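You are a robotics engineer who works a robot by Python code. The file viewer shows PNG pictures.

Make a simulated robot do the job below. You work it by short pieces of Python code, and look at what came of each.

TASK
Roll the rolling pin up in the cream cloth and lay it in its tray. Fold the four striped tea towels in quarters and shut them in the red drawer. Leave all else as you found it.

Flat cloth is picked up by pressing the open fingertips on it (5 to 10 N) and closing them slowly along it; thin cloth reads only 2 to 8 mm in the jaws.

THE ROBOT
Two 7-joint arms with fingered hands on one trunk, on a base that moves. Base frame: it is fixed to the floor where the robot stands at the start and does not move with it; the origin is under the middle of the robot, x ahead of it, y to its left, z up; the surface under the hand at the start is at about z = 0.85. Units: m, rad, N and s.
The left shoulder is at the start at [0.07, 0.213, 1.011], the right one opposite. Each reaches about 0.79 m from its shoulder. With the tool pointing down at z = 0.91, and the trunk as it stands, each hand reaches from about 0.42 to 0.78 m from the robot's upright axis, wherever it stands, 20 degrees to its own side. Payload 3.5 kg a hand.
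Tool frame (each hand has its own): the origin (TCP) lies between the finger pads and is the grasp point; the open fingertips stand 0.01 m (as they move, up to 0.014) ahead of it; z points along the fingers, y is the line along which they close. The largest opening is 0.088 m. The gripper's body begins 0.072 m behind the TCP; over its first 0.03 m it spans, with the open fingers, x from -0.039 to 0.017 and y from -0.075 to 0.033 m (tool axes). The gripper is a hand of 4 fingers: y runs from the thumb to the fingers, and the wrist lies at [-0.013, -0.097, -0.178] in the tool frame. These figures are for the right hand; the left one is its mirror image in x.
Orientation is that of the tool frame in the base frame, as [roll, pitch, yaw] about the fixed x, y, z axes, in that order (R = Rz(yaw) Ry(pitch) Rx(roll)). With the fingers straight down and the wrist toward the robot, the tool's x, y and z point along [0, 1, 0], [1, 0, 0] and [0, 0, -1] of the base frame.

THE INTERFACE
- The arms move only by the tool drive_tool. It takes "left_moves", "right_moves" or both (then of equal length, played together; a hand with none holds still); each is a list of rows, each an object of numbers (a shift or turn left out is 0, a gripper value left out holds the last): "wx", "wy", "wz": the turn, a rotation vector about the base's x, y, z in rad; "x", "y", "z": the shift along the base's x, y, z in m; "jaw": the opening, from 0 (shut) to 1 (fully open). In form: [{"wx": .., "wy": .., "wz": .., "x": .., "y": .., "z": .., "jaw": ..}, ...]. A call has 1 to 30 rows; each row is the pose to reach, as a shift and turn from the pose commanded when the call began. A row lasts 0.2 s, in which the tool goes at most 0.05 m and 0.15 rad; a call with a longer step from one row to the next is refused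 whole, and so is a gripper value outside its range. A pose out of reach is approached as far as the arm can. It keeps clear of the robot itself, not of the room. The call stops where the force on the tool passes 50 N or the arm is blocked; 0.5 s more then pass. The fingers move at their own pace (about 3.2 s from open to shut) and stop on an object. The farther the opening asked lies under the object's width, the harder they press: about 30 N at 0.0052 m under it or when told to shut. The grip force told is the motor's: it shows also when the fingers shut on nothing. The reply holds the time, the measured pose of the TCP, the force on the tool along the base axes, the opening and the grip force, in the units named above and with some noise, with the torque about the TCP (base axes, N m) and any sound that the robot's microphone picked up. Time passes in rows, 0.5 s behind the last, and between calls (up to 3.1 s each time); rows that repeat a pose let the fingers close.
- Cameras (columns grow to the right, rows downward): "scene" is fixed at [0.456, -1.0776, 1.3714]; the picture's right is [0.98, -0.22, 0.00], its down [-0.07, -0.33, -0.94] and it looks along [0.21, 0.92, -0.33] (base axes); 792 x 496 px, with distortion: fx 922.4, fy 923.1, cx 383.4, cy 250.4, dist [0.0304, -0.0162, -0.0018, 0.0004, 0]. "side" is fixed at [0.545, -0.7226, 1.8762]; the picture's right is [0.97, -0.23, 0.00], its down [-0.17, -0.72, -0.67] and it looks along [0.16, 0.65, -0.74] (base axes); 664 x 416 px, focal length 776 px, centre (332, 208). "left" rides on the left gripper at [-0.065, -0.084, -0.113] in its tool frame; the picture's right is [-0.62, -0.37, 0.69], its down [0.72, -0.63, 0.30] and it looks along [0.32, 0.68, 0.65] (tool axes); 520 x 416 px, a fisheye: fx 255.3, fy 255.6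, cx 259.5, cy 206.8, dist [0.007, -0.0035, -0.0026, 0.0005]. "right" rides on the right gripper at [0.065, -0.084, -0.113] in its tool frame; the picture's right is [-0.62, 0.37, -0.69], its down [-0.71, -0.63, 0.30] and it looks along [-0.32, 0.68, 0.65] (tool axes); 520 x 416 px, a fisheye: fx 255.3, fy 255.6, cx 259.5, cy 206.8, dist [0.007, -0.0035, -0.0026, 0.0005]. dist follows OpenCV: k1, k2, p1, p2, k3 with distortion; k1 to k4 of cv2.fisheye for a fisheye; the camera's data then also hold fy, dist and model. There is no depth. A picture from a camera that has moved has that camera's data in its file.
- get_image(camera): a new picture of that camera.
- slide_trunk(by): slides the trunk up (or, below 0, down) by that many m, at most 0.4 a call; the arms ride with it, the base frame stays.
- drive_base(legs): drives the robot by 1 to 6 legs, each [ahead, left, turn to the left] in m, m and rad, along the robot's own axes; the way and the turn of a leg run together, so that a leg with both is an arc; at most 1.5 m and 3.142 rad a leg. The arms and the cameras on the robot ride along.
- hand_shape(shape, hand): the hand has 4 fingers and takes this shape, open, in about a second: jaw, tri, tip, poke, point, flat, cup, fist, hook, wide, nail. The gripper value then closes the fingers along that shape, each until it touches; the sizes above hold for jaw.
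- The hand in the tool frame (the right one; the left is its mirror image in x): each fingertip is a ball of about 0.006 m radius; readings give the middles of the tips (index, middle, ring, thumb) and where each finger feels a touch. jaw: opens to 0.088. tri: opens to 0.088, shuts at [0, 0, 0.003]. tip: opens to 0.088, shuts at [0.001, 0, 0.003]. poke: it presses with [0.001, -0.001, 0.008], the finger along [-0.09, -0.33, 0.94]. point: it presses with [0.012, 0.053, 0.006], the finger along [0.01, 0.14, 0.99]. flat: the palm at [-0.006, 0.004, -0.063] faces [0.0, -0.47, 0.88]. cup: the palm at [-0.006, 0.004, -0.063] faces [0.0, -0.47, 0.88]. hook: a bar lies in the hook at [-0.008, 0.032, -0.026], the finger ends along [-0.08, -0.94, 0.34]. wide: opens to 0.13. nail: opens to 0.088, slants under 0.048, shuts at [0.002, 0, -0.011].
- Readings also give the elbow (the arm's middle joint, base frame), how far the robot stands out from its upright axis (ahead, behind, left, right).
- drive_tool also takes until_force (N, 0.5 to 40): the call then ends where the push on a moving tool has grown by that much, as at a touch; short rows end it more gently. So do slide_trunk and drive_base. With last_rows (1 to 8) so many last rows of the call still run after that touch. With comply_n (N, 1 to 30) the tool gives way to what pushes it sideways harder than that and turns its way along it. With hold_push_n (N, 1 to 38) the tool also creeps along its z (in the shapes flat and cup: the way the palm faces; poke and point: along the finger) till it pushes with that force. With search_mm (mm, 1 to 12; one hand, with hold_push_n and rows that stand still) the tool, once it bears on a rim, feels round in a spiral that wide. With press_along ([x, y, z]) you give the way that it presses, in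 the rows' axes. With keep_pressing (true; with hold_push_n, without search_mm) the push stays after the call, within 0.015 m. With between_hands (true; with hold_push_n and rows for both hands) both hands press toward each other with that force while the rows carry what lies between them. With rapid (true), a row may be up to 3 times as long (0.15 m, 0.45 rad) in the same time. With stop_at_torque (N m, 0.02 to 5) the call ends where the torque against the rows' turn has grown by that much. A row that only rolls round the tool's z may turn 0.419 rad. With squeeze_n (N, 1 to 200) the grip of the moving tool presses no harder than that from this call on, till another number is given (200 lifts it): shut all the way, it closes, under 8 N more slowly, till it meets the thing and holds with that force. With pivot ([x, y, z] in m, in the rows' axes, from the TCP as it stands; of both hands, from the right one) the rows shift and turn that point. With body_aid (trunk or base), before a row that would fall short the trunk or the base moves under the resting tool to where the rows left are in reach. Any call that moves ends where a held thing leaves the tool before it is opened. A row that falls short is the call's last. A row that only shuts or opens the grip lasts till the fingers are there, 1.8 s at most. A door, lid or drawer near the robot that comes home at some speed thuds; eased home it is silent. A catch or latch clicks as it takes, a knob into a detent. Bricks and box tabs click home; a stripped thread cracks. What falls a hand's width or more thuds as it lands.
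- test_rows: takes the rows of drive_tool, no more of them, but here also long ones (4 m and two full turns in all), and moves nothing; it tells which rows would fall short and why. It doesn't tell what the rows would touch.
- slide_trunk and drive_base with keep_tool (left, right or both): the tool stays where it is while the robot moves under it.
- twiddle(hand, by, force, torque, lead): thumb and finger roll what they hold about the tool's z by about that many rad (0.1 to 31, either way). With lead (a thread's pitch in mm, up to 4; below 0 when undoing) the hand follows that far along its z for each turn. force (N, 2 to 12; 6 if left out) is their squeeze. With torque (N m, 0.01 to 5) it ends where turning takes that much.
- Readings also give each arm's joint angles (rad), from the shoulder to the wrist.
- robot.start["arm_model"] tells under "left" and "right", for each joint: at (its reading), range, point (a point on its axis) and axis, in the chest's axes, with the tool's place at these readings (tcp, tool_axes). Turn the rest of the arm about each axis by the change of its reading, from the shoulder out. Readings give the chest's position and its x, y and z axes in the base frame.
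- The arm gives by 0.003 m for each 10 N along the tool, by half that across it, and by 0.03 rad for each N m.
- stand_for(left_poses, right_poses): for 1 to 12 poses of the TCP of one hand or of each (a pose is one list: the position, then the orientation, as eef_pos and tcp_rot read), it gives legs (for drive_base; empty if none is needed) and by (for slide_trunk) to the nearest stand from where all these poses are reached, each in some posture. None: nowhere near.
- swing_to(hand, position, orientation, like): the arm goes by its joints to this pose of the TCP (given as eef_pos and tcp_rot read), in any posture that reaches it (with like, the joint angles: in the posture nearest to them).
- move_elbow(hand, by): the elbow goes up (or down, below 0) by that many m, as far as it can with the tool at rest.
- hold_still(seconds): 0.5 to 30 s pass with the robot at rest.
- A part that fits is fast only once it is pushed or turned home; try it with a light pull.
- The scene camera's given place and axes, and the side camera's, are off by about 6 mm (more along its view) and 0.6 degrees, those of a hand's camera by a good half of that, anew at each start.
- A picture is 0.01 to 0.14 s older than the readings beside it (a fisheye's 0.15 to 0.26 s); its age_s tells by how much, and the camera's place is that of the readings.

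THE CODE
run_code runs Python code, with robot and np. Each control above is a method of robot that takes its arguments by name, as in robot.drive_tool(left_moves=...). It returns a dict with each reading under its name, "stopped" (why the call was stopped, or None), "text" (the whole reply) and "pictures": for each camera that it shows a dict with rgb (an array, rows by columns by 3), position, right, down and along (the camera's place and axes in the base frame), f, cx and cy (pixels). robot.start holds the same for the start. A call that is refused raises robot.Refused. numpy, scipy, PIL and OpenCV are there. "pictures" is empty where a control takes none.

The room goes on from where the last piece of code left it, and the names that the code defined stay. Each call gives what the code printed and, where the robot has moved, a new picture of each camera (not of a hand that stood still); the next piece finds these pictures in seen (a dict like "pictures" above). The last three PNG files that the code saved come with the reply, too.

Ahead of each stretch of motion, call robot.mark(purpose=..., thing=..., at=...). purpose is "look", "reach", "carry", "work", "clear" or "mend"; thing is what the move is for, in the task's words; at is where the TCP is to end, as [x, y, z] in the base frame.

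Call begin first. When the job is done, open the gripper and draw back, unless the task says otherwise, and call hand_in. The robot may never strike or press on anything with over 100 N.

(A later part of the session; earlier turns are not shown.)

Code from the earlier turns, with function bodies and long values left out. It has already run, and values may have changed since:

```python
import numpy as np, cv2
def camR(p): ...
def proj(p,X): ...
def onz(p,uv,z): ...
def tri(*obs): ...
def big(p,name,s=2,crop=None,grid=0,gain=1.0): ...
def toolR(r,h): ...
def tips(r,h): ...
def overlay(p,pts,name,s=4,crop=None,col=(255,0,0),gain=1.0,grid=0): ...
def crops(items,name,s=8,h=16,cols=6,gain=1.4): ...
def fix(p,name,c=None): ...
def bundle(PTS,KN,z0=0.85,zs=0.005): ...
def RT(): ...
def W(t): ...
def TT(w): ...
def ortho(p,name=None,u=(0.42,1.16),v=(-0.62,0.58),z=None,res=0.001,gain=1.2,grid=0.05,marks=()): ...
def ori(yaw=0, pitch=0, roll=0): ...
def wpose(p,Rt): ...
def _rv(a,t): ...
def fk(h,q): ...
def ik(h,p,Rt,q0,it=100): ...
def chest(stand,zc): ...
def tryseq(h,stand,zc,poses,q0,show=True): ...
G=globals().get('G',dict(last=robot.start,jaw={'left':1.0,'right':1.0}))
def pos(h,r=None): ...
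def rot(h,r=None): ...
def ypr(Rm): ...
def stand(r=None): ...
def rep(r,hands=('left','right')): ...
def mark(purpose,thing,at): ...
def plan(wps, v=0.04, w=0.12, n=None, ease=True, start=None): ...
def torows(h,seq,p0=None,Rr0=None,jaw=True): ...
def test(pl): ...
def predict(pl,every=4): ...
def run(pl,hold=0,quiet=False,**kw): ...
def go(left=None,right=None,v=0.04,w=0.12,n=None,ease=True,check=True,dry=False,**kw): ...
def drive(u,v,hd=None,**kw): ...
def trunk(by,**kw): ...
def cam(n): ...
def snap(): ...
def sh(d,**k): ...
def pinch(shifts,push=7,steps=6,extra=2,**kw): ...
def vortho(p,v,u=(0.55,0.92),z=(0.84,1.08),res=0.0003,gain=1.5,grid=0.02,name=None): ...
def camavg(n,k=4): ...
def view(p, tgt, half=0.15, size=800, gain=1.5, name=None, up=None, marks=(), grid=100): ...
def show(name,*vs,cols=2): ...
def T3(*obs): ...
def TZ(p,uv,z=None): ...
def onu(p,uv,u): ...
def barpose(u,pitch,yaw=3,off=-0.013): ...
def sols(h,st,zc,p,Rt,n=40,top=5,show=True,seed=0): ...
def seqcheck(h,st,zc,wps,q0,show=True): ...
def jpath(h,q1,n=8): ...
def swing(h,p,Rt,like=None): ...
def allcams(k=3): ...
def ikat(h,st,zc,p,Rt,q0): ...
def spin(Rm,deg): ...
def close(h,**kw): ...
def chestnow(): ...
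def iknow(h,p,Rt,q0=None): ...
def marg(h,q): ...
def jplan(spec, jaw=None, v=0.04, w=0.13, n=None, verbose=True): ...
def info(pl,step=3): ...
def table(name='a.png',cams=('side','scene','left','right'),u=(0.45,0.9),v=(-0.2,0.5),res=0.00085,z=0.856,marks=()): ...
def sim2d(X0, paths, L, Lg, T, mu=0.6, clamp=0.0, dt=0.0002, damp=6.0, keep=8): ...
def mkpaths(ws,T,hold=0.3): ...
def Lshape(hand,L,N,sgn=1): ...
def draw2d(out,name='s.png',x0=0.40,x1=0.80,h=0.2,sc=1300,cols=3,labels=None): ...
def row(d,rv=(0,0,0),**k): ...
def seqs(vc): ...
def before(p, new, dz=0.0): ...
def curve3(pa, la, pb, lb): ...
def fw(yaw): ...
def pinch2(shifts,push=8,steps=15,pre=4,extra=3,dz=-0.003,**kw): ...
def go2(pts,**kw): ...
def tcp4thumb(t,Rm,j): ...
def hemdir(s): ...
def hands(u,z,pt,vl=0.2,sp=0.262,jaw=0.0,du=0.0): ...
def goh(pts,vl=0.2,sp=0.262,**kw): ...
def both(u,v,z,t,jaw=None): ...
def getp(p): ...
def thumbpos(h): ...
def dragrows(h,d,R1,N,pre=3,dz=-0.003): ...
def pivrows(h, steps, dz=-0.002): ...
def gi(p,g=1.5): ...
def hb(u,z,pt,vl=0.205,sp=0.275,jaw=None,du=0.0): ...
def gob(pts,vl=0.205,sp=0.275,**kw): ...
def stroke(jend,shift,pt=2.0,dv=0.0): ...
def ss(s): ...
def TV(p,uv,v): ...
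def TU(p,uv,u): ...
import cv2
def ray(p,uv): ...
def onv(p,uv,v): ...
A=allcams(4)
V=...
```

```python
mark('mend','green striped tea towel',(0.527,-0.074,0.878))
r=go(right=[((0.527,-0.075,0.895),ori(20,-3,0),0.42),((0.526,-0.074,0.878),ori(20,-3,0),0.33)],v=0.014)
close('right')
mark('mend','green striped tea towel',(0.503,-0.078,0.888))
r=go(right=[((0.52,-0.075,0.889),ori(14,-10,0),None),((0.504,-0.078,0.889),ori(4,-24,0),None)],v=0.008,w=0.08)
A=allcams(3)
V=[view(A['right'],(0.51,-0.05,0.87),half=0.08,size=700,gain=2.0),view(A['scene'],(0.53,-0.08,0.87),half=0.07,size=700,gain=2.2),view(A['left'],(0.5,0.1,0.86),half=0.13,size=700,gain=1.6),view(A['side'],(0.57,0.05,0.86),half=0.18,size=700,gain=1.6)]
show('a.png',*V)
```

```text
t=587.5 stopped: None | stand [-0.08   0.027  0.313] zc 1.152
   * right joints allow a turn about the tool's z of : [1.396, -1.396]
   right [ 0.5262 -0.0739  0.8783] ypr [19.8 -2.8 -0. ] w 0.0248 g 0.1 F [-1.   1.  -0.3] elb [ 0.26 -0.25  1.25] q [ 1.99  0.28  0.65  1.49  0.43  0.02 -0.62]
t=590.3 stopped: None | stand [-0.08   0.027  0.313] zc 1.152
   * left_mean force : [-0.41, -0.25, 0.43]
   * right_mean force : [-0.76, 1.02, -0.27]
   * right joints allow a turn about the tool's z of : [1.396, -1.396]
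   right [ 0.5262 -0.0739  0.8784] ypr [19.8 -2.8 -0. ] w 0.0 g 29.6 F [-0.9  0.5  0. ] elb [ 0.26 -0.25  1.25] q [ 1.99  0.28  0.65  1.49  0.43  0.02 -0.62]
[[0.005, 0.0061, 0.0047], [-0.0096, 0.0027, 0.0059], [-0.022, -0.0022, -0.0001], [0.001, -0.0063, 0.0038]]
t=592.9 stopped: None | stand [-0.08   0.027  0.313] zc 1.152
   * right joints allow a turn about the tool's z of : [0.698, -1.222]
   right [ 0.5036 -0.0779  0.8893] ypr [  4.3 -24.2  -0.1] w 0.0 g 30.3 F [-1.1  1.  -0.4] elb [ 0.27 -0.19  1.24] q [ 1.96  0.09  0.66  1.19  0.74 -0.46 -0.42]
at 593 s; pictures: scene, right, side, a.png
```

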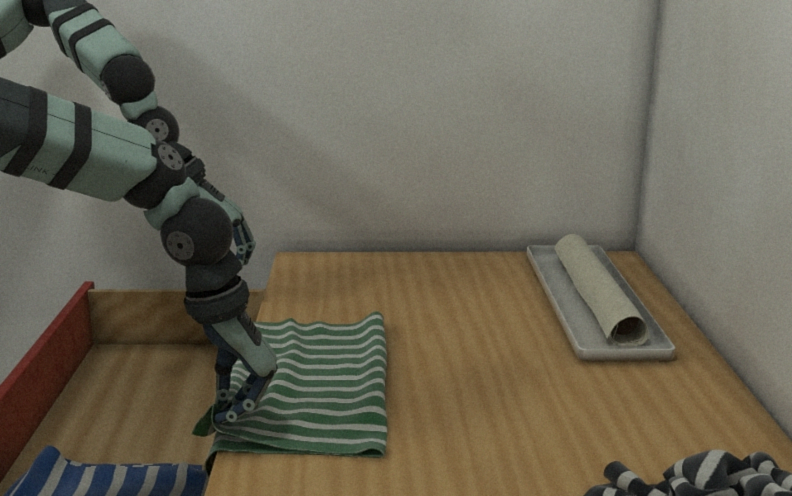

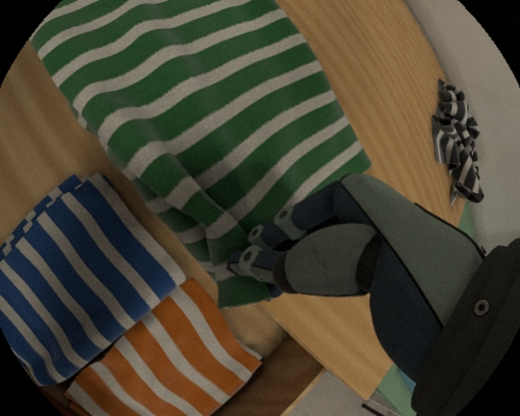

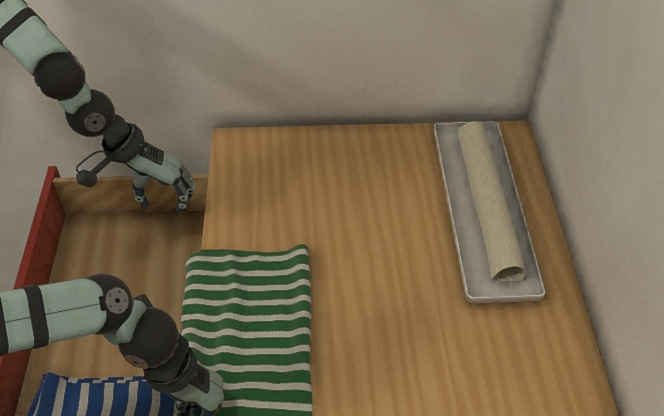

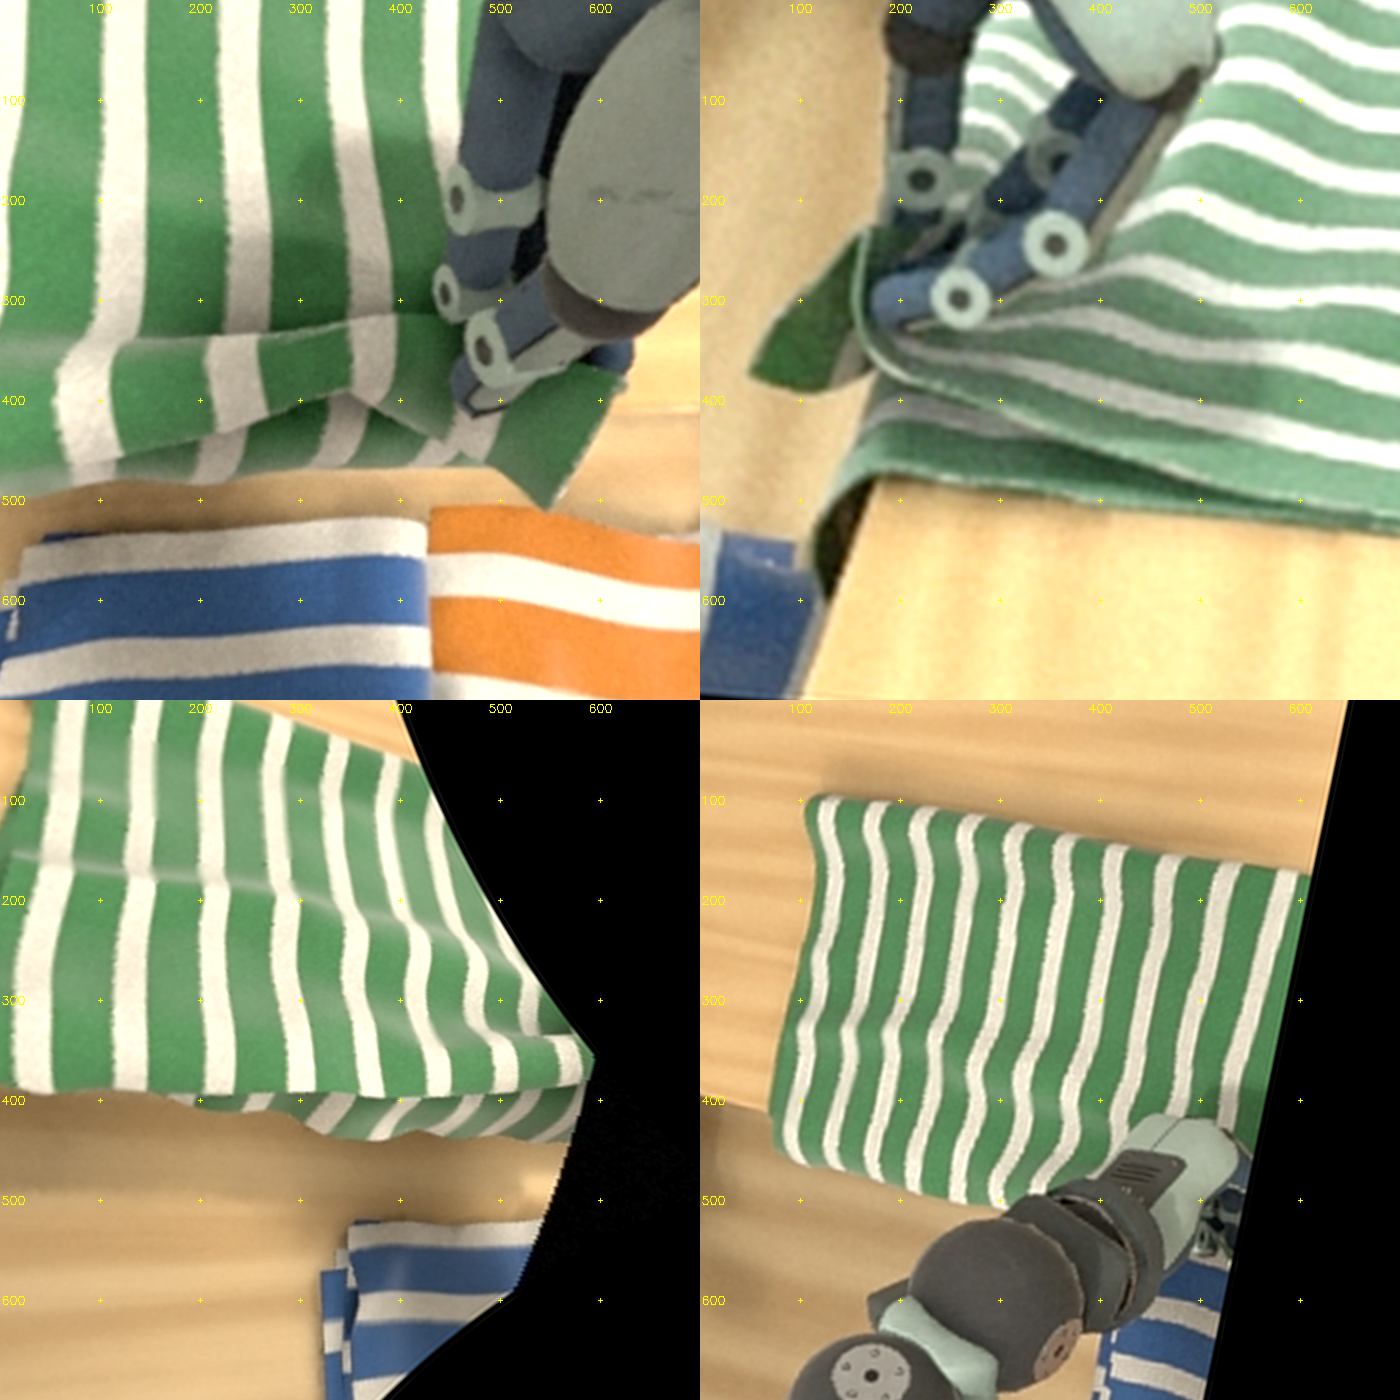

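```python
mark('clear','green striped tea towel',(0.49,-0.07,0.94))
R=[sh((-0.003,0,-0.004),jaw=0.08),sh((-0.007,0,-0.008),jaw=0.18),sh((-0.012,0,-0.008),jaw=0.3),sh((-0.015,0,-0.003),jaw=0.42),sh((-0.016,0,0.01),jaw=0.54),row((-0.014,0.002,0.03),rv=(0,-4,0),jaw=0.66),row((-0.01,0.006,0.05),rv=(0,-10,0),jaw=0.78)]
r=robot.drive_tool(right_moves=R); rep(r,['right']); G['jaw']['right']=0.78
A=allcams(3)
V=[view(A['right'],(0.52,-0.02,0.86),half=0.11,size=700,gain=1.8),view(A['scene'],(0.55,-0.08,0.86),half=0.1,size=700,gain=2.2),view(A['left'],(0.5,0.1,0.86),half=0.13,size=700,gain=1.6),view(A['side'],(0.57,0.05,0.86),half=0.18,size=700,gain=1.6)]
show('a.png',*V)
```

```text
t=595.5 stopped: None | stand [-0.08   0.027  0.313] zc 1.152
   * right joints allow a turn about the tool's z of : [1.047, -1.745]
   right [ 0.493  -0.0733  0.9382] ypr [  4.1 -14.1  -0.9] w 0.0673 g 0.0 F [-0.9  0.9 -0.6] elb [ 0.25 -0.22  1.29] q [ 2.13  0.2   0.75  1.49  0.78 -0.22 -0.33]
at 596 s; pictures: scene, right, side, a.png
```

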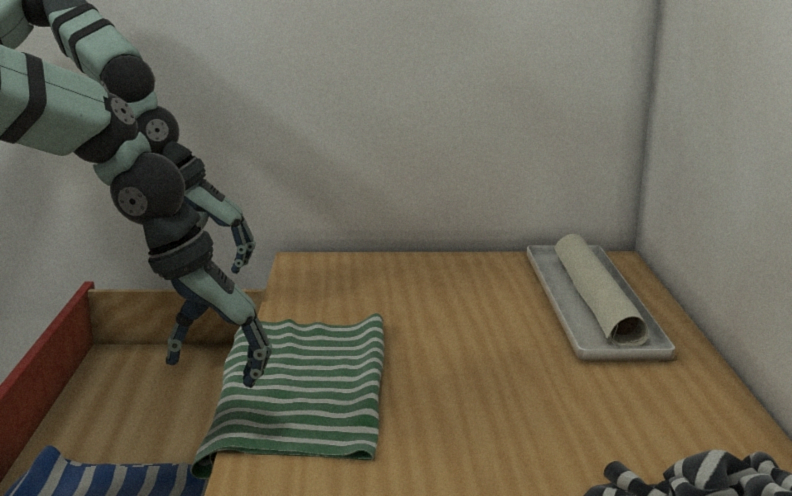

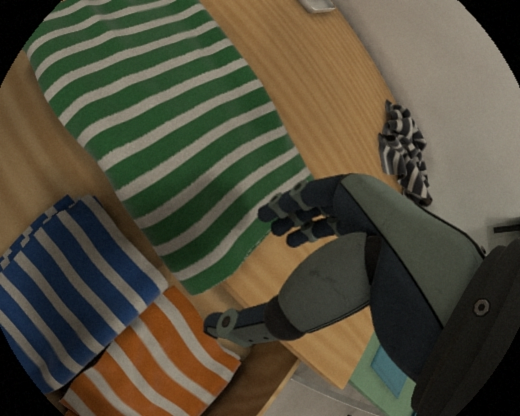

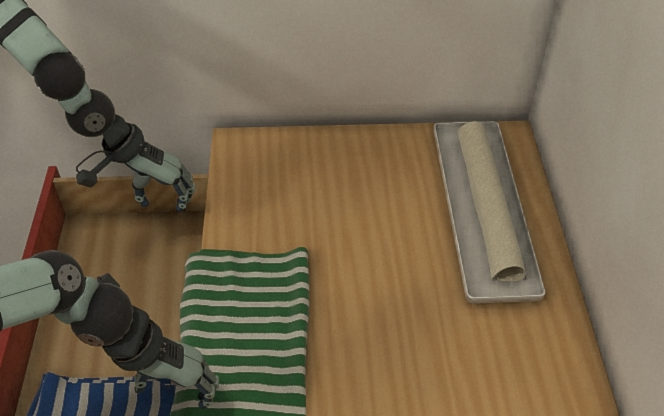

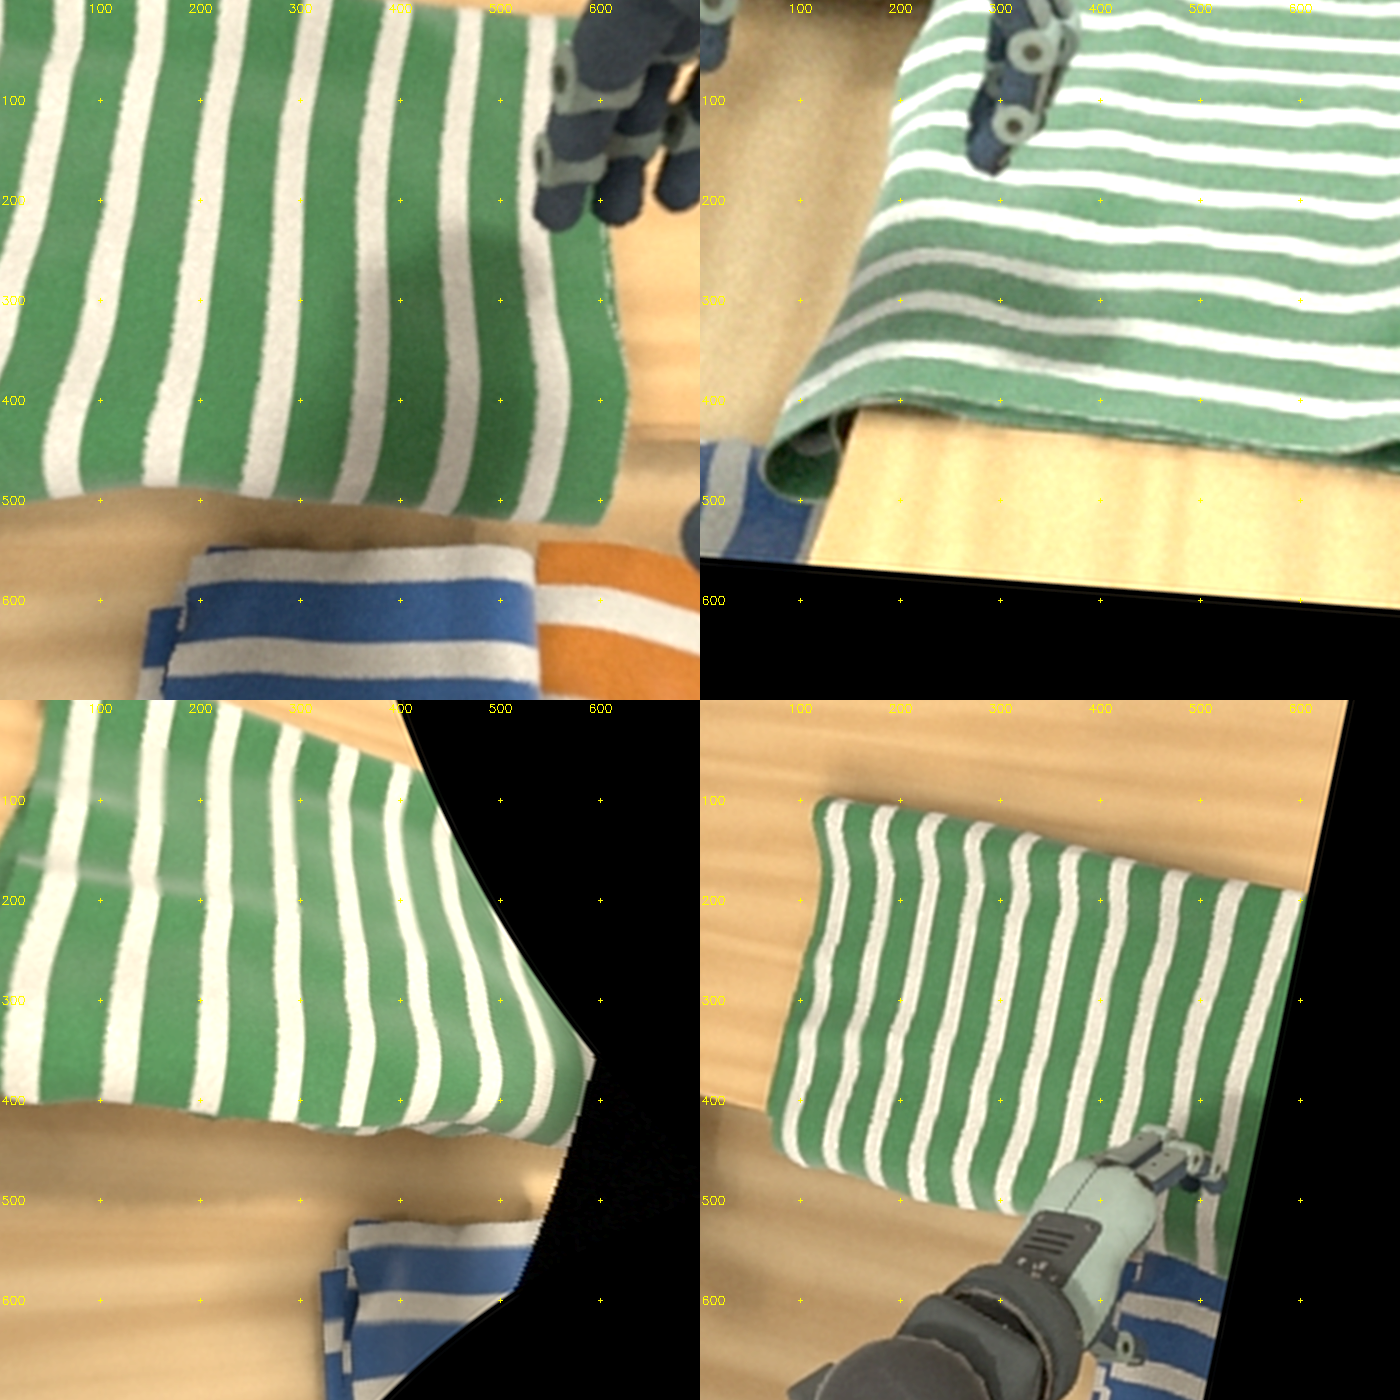

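```python
table('b.png',u=(0.42,0.76),v=(-0.16,0.30),res=0.00066,cams=('side','scene'))
mark('reach','green striped tea towel',(0.64,0.069,0.89))
drive(0.10,-0.06,8)
D=0.165
r=go(left=[((0.53,0.17,0.945),ori(-45,0,0),0.7),((0.475,0.069,0.915),ori(-90,0,0),0.85)],right=[((0.67,-0.01,0.94),ori(48,-5,-3),0.82),((0.638,0.066,0.89),ori(90,0,-4),0.85)],v=0.03,w=0.14,dry=True)
```

```text
t=598.5 stopped: None | stand [ 0.094 -0.059  8.162] zc 1.153
   left [0.5838 0.2548 0.9285] ypr [ 7.7 -6.  -0. ] w 0.0442 g 0.0 F [-0.4 -0.3  0.4] elb [0.31 0.37 1.28] q [ 2.26  0.71  0.66  1.92  0.75  0.14 -0.48]
   right [ 0.6797 -0.0804  0.9388] ypr [ 11.8 -14.1  -0.9] w 0.0677 g 0.0 F [-1.1  1.  -0.7] elb [ 0.46 -0.26  1.29] q [ 2.13  0.2   0.75  1.49  0.78 -0.22 -0.33]
14 rows ['every row is in reach']
  predict left max err 0.0000 elbow max v 0.399 end [0.34 0.34 1.27] q [ 2.14  0.6   0.73  2.05  0.29 -0.4  -1.77]
  predict right max err 0.0002 elbow max v -0.221 end [ 0.48 -0.22  1.23] q [ 1.91  0.08  0.71  1.31  0.09 -0.44 -1.38]
at 598 s; pictures: scene, right, left, side, b.png
```

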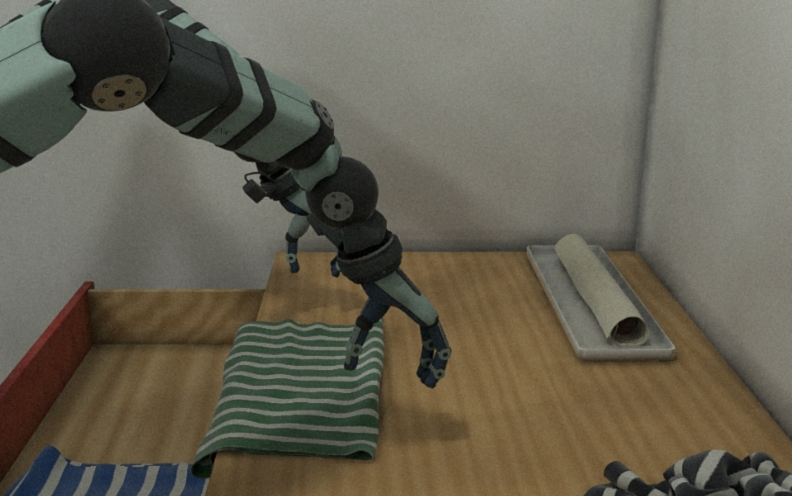

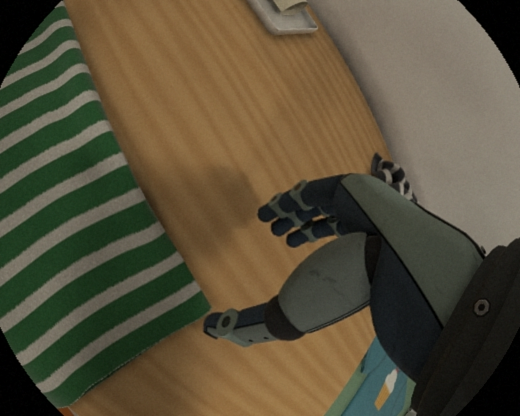

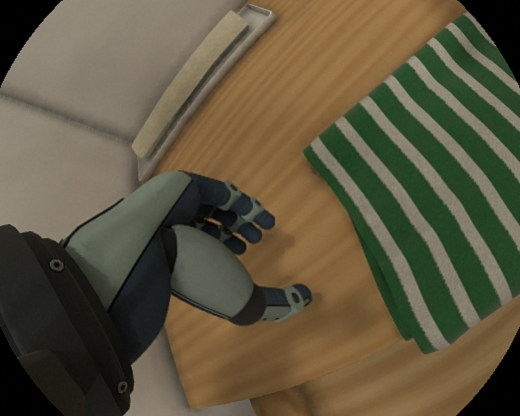

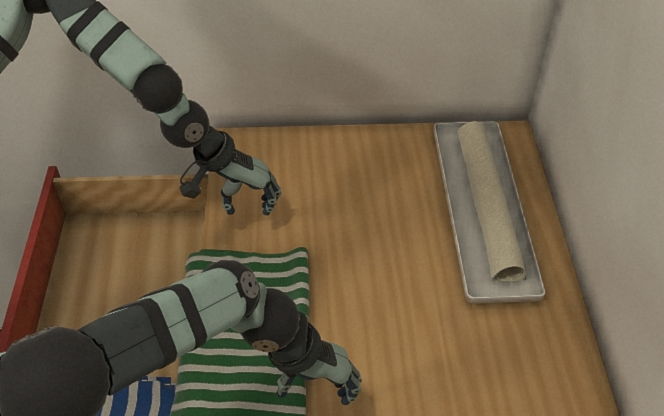

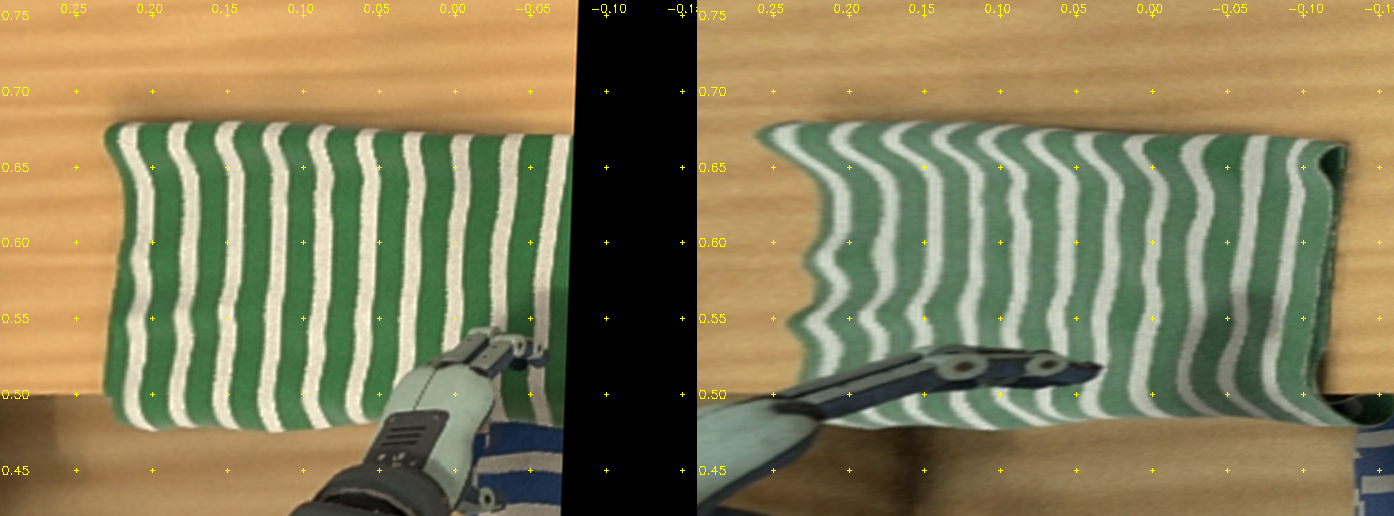

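```python
r=go(left=[((0.53,0.17,0.945),ori(-45,0,0),0.7),((0.48,0.075,0.92),ori(-88,0,0),0.85),((0.478,0.07,0.905),ori(-90,0,0),0.85)],
     right=[((0.67,-0.01,0.94),ori(48,-5,-3),0.82),((0.642,0.058,0.895),ori(88,0,-4),0.85),((0.641,0.061,0.8655),ori(90,0,-4),0.85)],v=0.03,w=0.14)
mark('work','green striped tea towel',(0.721,0.061,0.864))
N=9
R=[sh((0,0,-0.0015)),sh((0,0,-0.002)),sh((0,0,-0.002))]+[sh((0.08*ss((i+1)/N),0,-0.002)) for i in range(N)]
r=robot.drive_tool(right_moves=R,hold_push_n=5); rep(r)
A=allcams(3)
table('b.png',u=(0.44,0.80),v=(-0.16,0.30),res=0.00066)
```

```text
t=601.7 stopped: None | stand [ 0.094 -0.059  8.162] zc 1.153
   * left joints allow a turn about the tool's z of : [1.745, -5.061]
   * right joints allow a turn about the tool's z of : [1.745, -0.873]
   left [0.4785 0.0699 0.9053] ypr [-90.1   0.1   0. ] w 0.0736 g 0.1 F [-0.  -0.4  1. ] elb [0.34 0.34 1.27] q [ 2.13  0.59  0.7   2.04  0.26 -0.39 -1.78]
   right [0.6409 0.061  0.8653] ypr [90.3 -0.1 -3.9] w 0.0729 g 0.1 F [-1.   0.9 -0.9] elb [ 0.48 -0.22  1.22] q [ 1.87  0.06  0.66  1.29  0.04 -0.43 -1.39]
t=604.7 stopped: None | stand [ 0.094 -0.059  8.162] zc 1.153
   * right joints allow a turn about the tool's z of : [1.745, 0.0]
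   left [0.478  0.0697 0.9052] ypr [-90.    0.1   0.1] w 0.0736 g 0.1 F [-0.2 -0.7  0.6] elb [0.34 0.34 1.27] q [ 2.13  0.59  0.71  2.04  0.26 -0.39 -1.78]
   right [0.7213 0.0623 0.8637] ypr [90.3  0.1 -3.8] w 0.0373 g 1.0 F [-2.7  0.8  3.5] elb [ 0.48 -0.18  1.15] q [ 1.63 -0.08  0.63  0.62  0.   -0.82 -1.4 ]
at 605 s; pictures: scene, right, left, side, b.png
```

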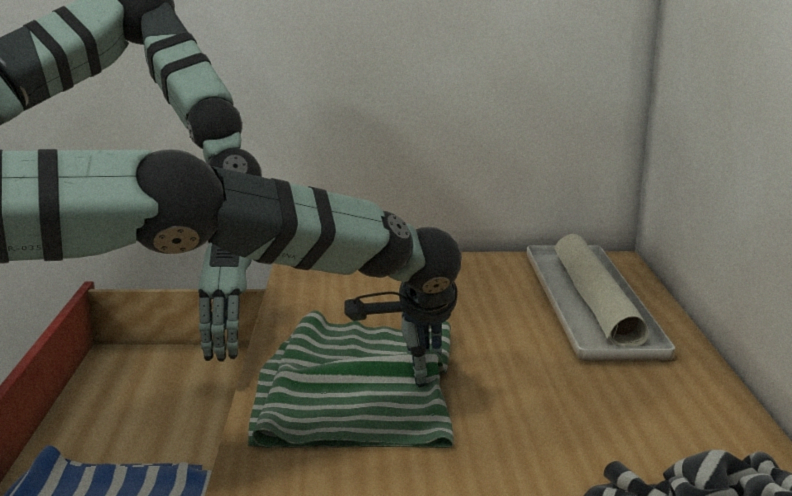

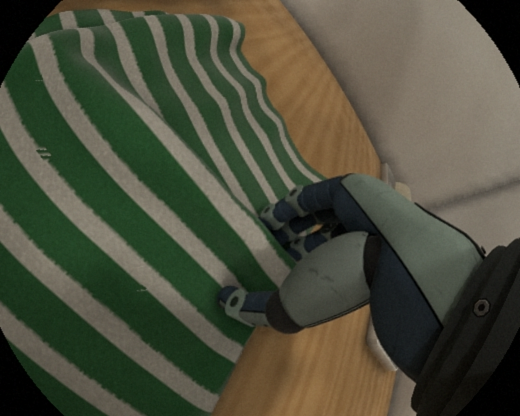

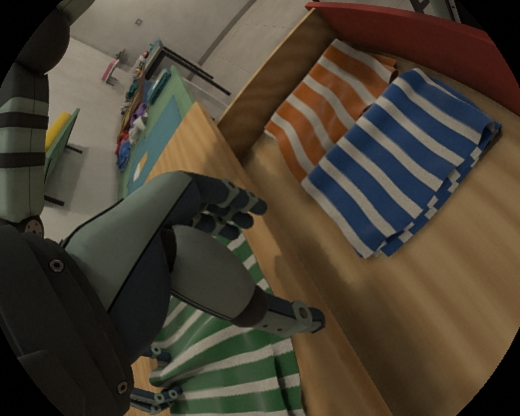

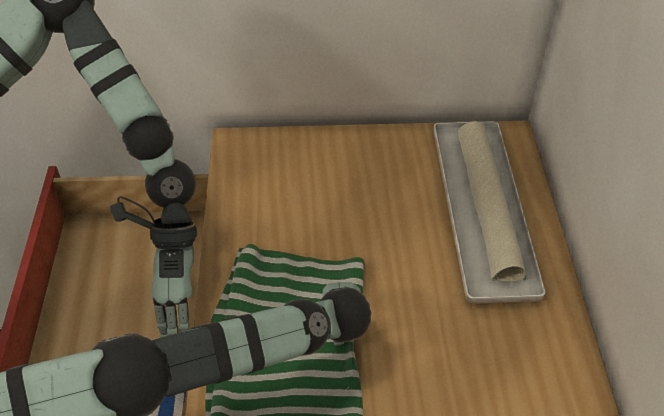

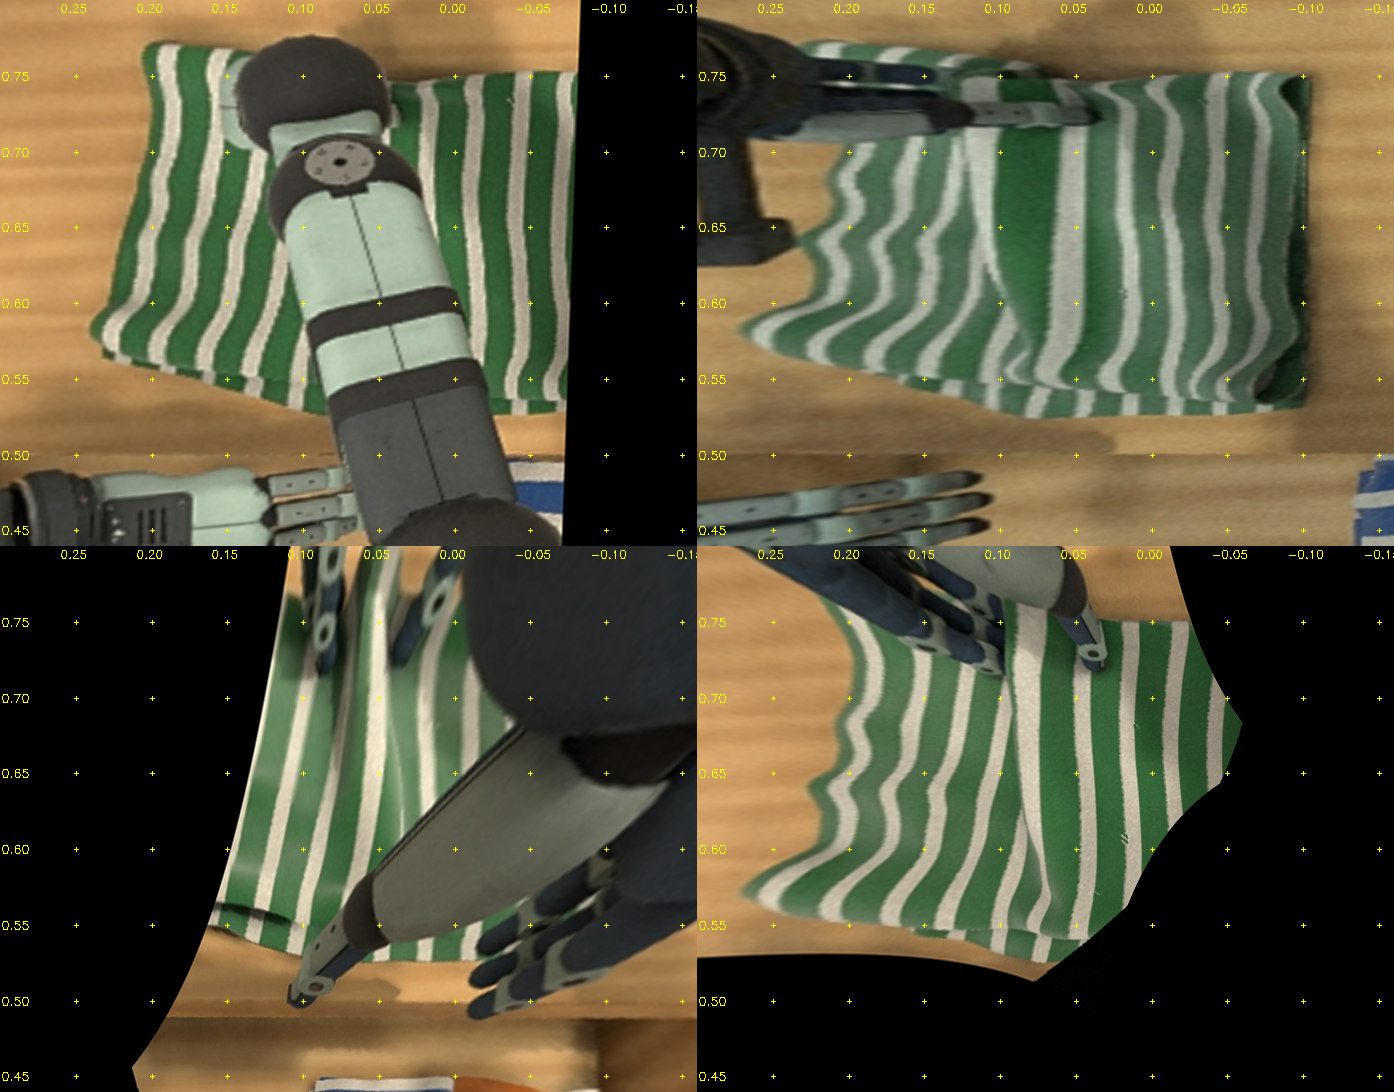

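```python
G['jaw']['right']=0.425
A=allcams(6)
V=[view(A['scene'],(0.56,-0.08,0.865),half=0.06,size=700,gain=2.2),view(A['left'],(0.56,0.08,0.86),half=0.08,size=700,gain=2.2),view(A['side'],(0.58,0.18,0.86),half=0.07,size=700,gain=1.7),view(A['right'],(0.57,0.1,0.86),half=0.12,size=700,gain=2.0)]
show('a.png',*V)
print(r['right_fingertips'])
```

```text
[[0.0047, 0.0239, 0.0034], [-0.0089, 0.0253, 0.0033], [-0.0228, 0.0205, -0.0001], [0.0, -0.0237, 0.0024]]
at 605 s; pictures: a.png
```

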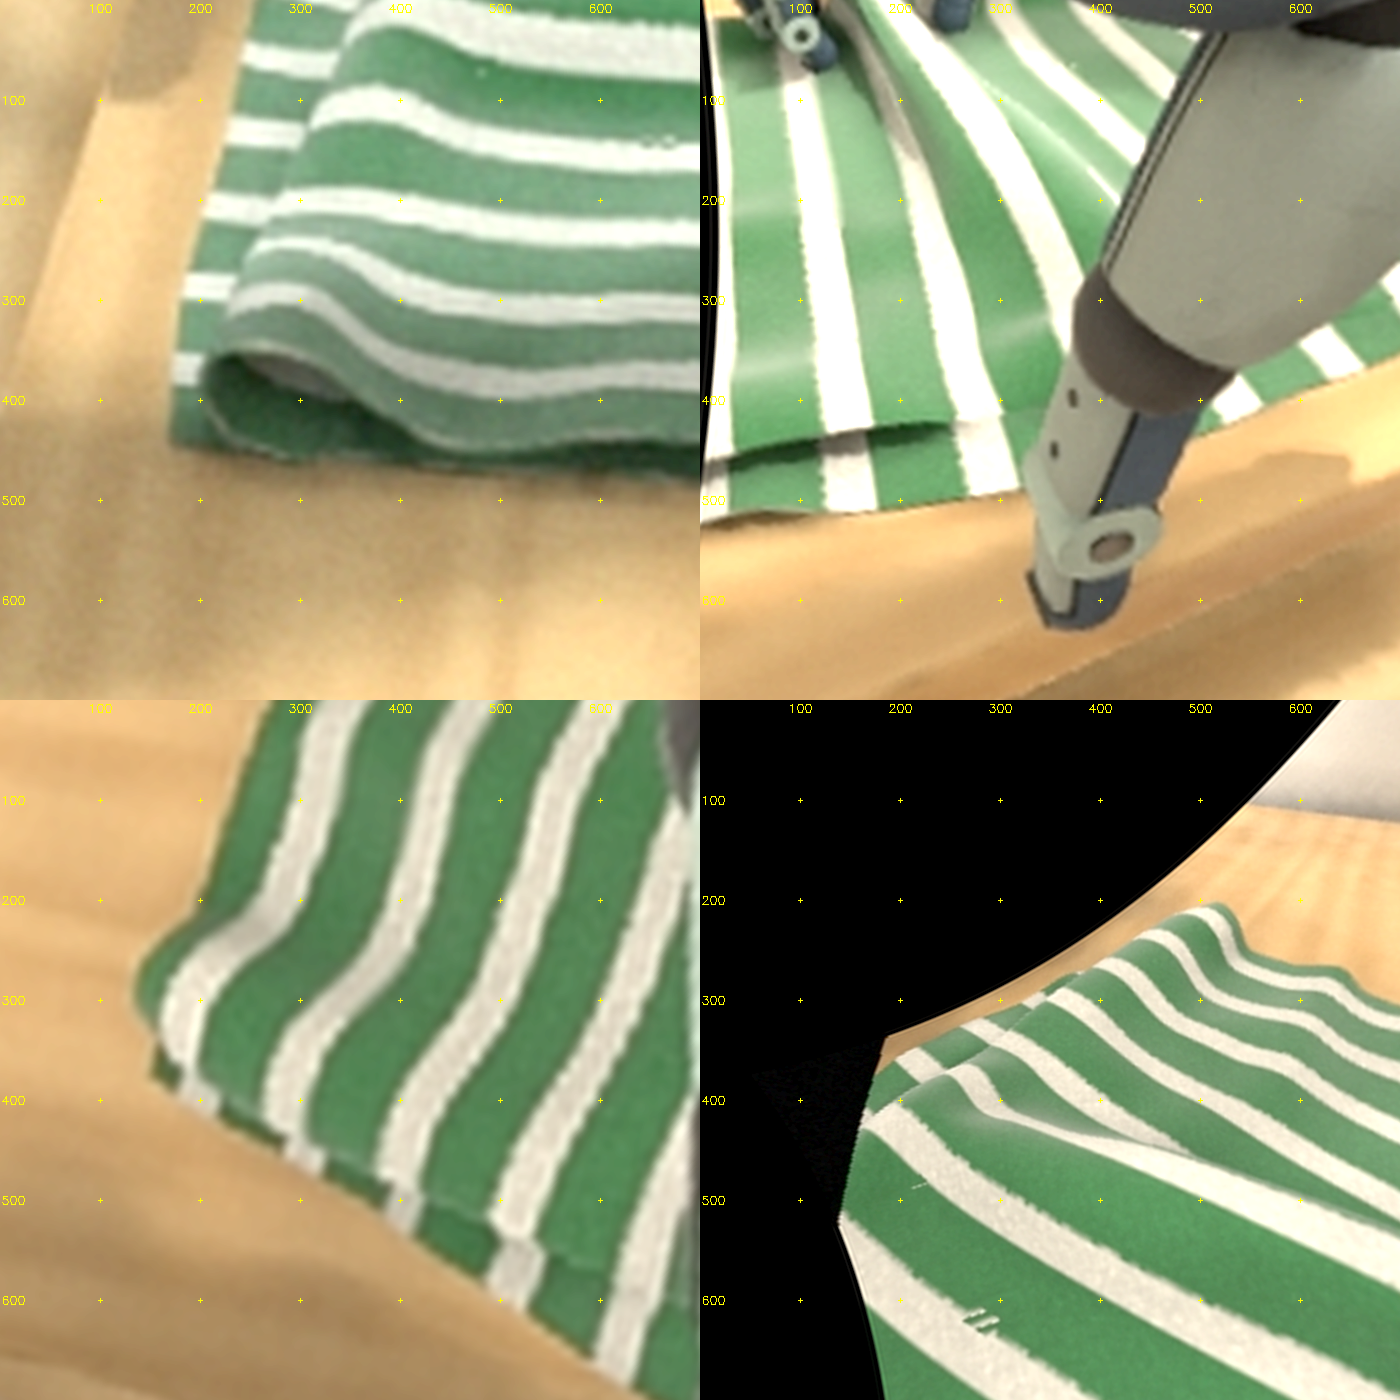

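```python
mark('reach','green striped tea towel',(0.569,0.075,0.868))
r=go(left=[((0.54,0.074,0.90),ori(-92,0,0),0.85),((0.567,0.075,0.885),ori(-94,0,0),0.85),((0.569,0.075,0.869),ori(-94,0,0),0.85)],v=0.02)
mark('work','green striped tea towel',(0.569,0.075,0.866))
pre=4;N=14
L=[sh((0,0,-0.003*min(1,(i+1)/2))) for i in range(pre)]+[sh((0,0,-0.003),jaw=float(0.85*(N-1-i)/N)) for i in range(N)]+[sh((0,0,-0.003),jaw=0.0)]*3
R=[sh((0,0,-0.001)) for i in range(pre+7)]+[sh((0,0,-0.001),jaw=float(0.42*(6-i)/7)) for i in range(7)]+[sh((0,0,-0.001),jaw=0.0)]*3
r=robot.drive_tool(left_moves=L,right_moves=R,hold_push_n=8); rep(r); print(r['stopped'])
print(r['left_fingertips'],r['right_fingertips'])
A=allcams(2)
V=[view(A['scene'],(0.63,0.03,0.865),half=0.14,size=700,gain=2.0),view(A['left'],(0.57,0.07,0.87),half=0.08,size=700,gain=2.0),view(A['side'],(0.63,0.08,0.86),half=0.16,size=700,gain=1.7),view(A['right'],(0.67,0.07,0.87),half=0.1,size=700,gain=2.0)]
show('a.png',*V)
```

```text
t=606.7 stopped: None | stand [ 0.094 -0.059  8.162] zc 1.152
   * left joints allow a turn about the tool's z of : [1.745, -2.967]
   left [0.5689 0.075  0.8686] ypr [-93.9   0.1  -0.2] w 0.0736 g 0.1 F [-0.4 -0.9  0.3] elb [0.39 0.3  1.23] q [ 1.92  0.4   0.72  1.55  0.22 -0.65 -1.9 ]
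t=615.1 stopped: None | stand [ 0.094 -0.059  8.162] zc 1.152
   * left_mean force : [-0.25, -0.55, 7.86]
   * right_mean force : [-1.9, 1.54, 7.74]
   * left joints allow a turn about the tool's z of : [1.745, -2.967]
   * right joints allow a turn about the tool's z of : [1.745, 0.0]
   left [0.5688 0.0742 0.8651] ypr [-94.    0.3  -0.1] w 0.0083 g 30.4 F [0.1 0.  7.4] elb [0.39 0.3  1.23] q [ 1.91  0.39  0.72  1.54  0.21 -0.65 -1.9 ]
   right [0.7227 0.0618 0.8629] ypr [90.2  0.3 -4. ] w 0.0063 g 30.4 F [-0.9  0.8  9.1] elb [ 0.48 -0.18  1.14] q [ 1.62 -0.09  0.63  0.59 -0.   -0.83 -1.4 ]
None
[[-0.0044, 0.0112, 0.0031], [0.0082, 0.0091, 0.0021], [0.0232, 0.0073, 0.0009], [-0.0014, -0.0043, 0.0002]] [[0.005, 0.0091, 0.0028], [-0.009, 0.0089, 0.0019], [-0.0239, 0.0067, 0.0007], [0.0011, -0.0024, 0.0006]]
at 615 s; pictures: scene, right, left, side, a.png
```

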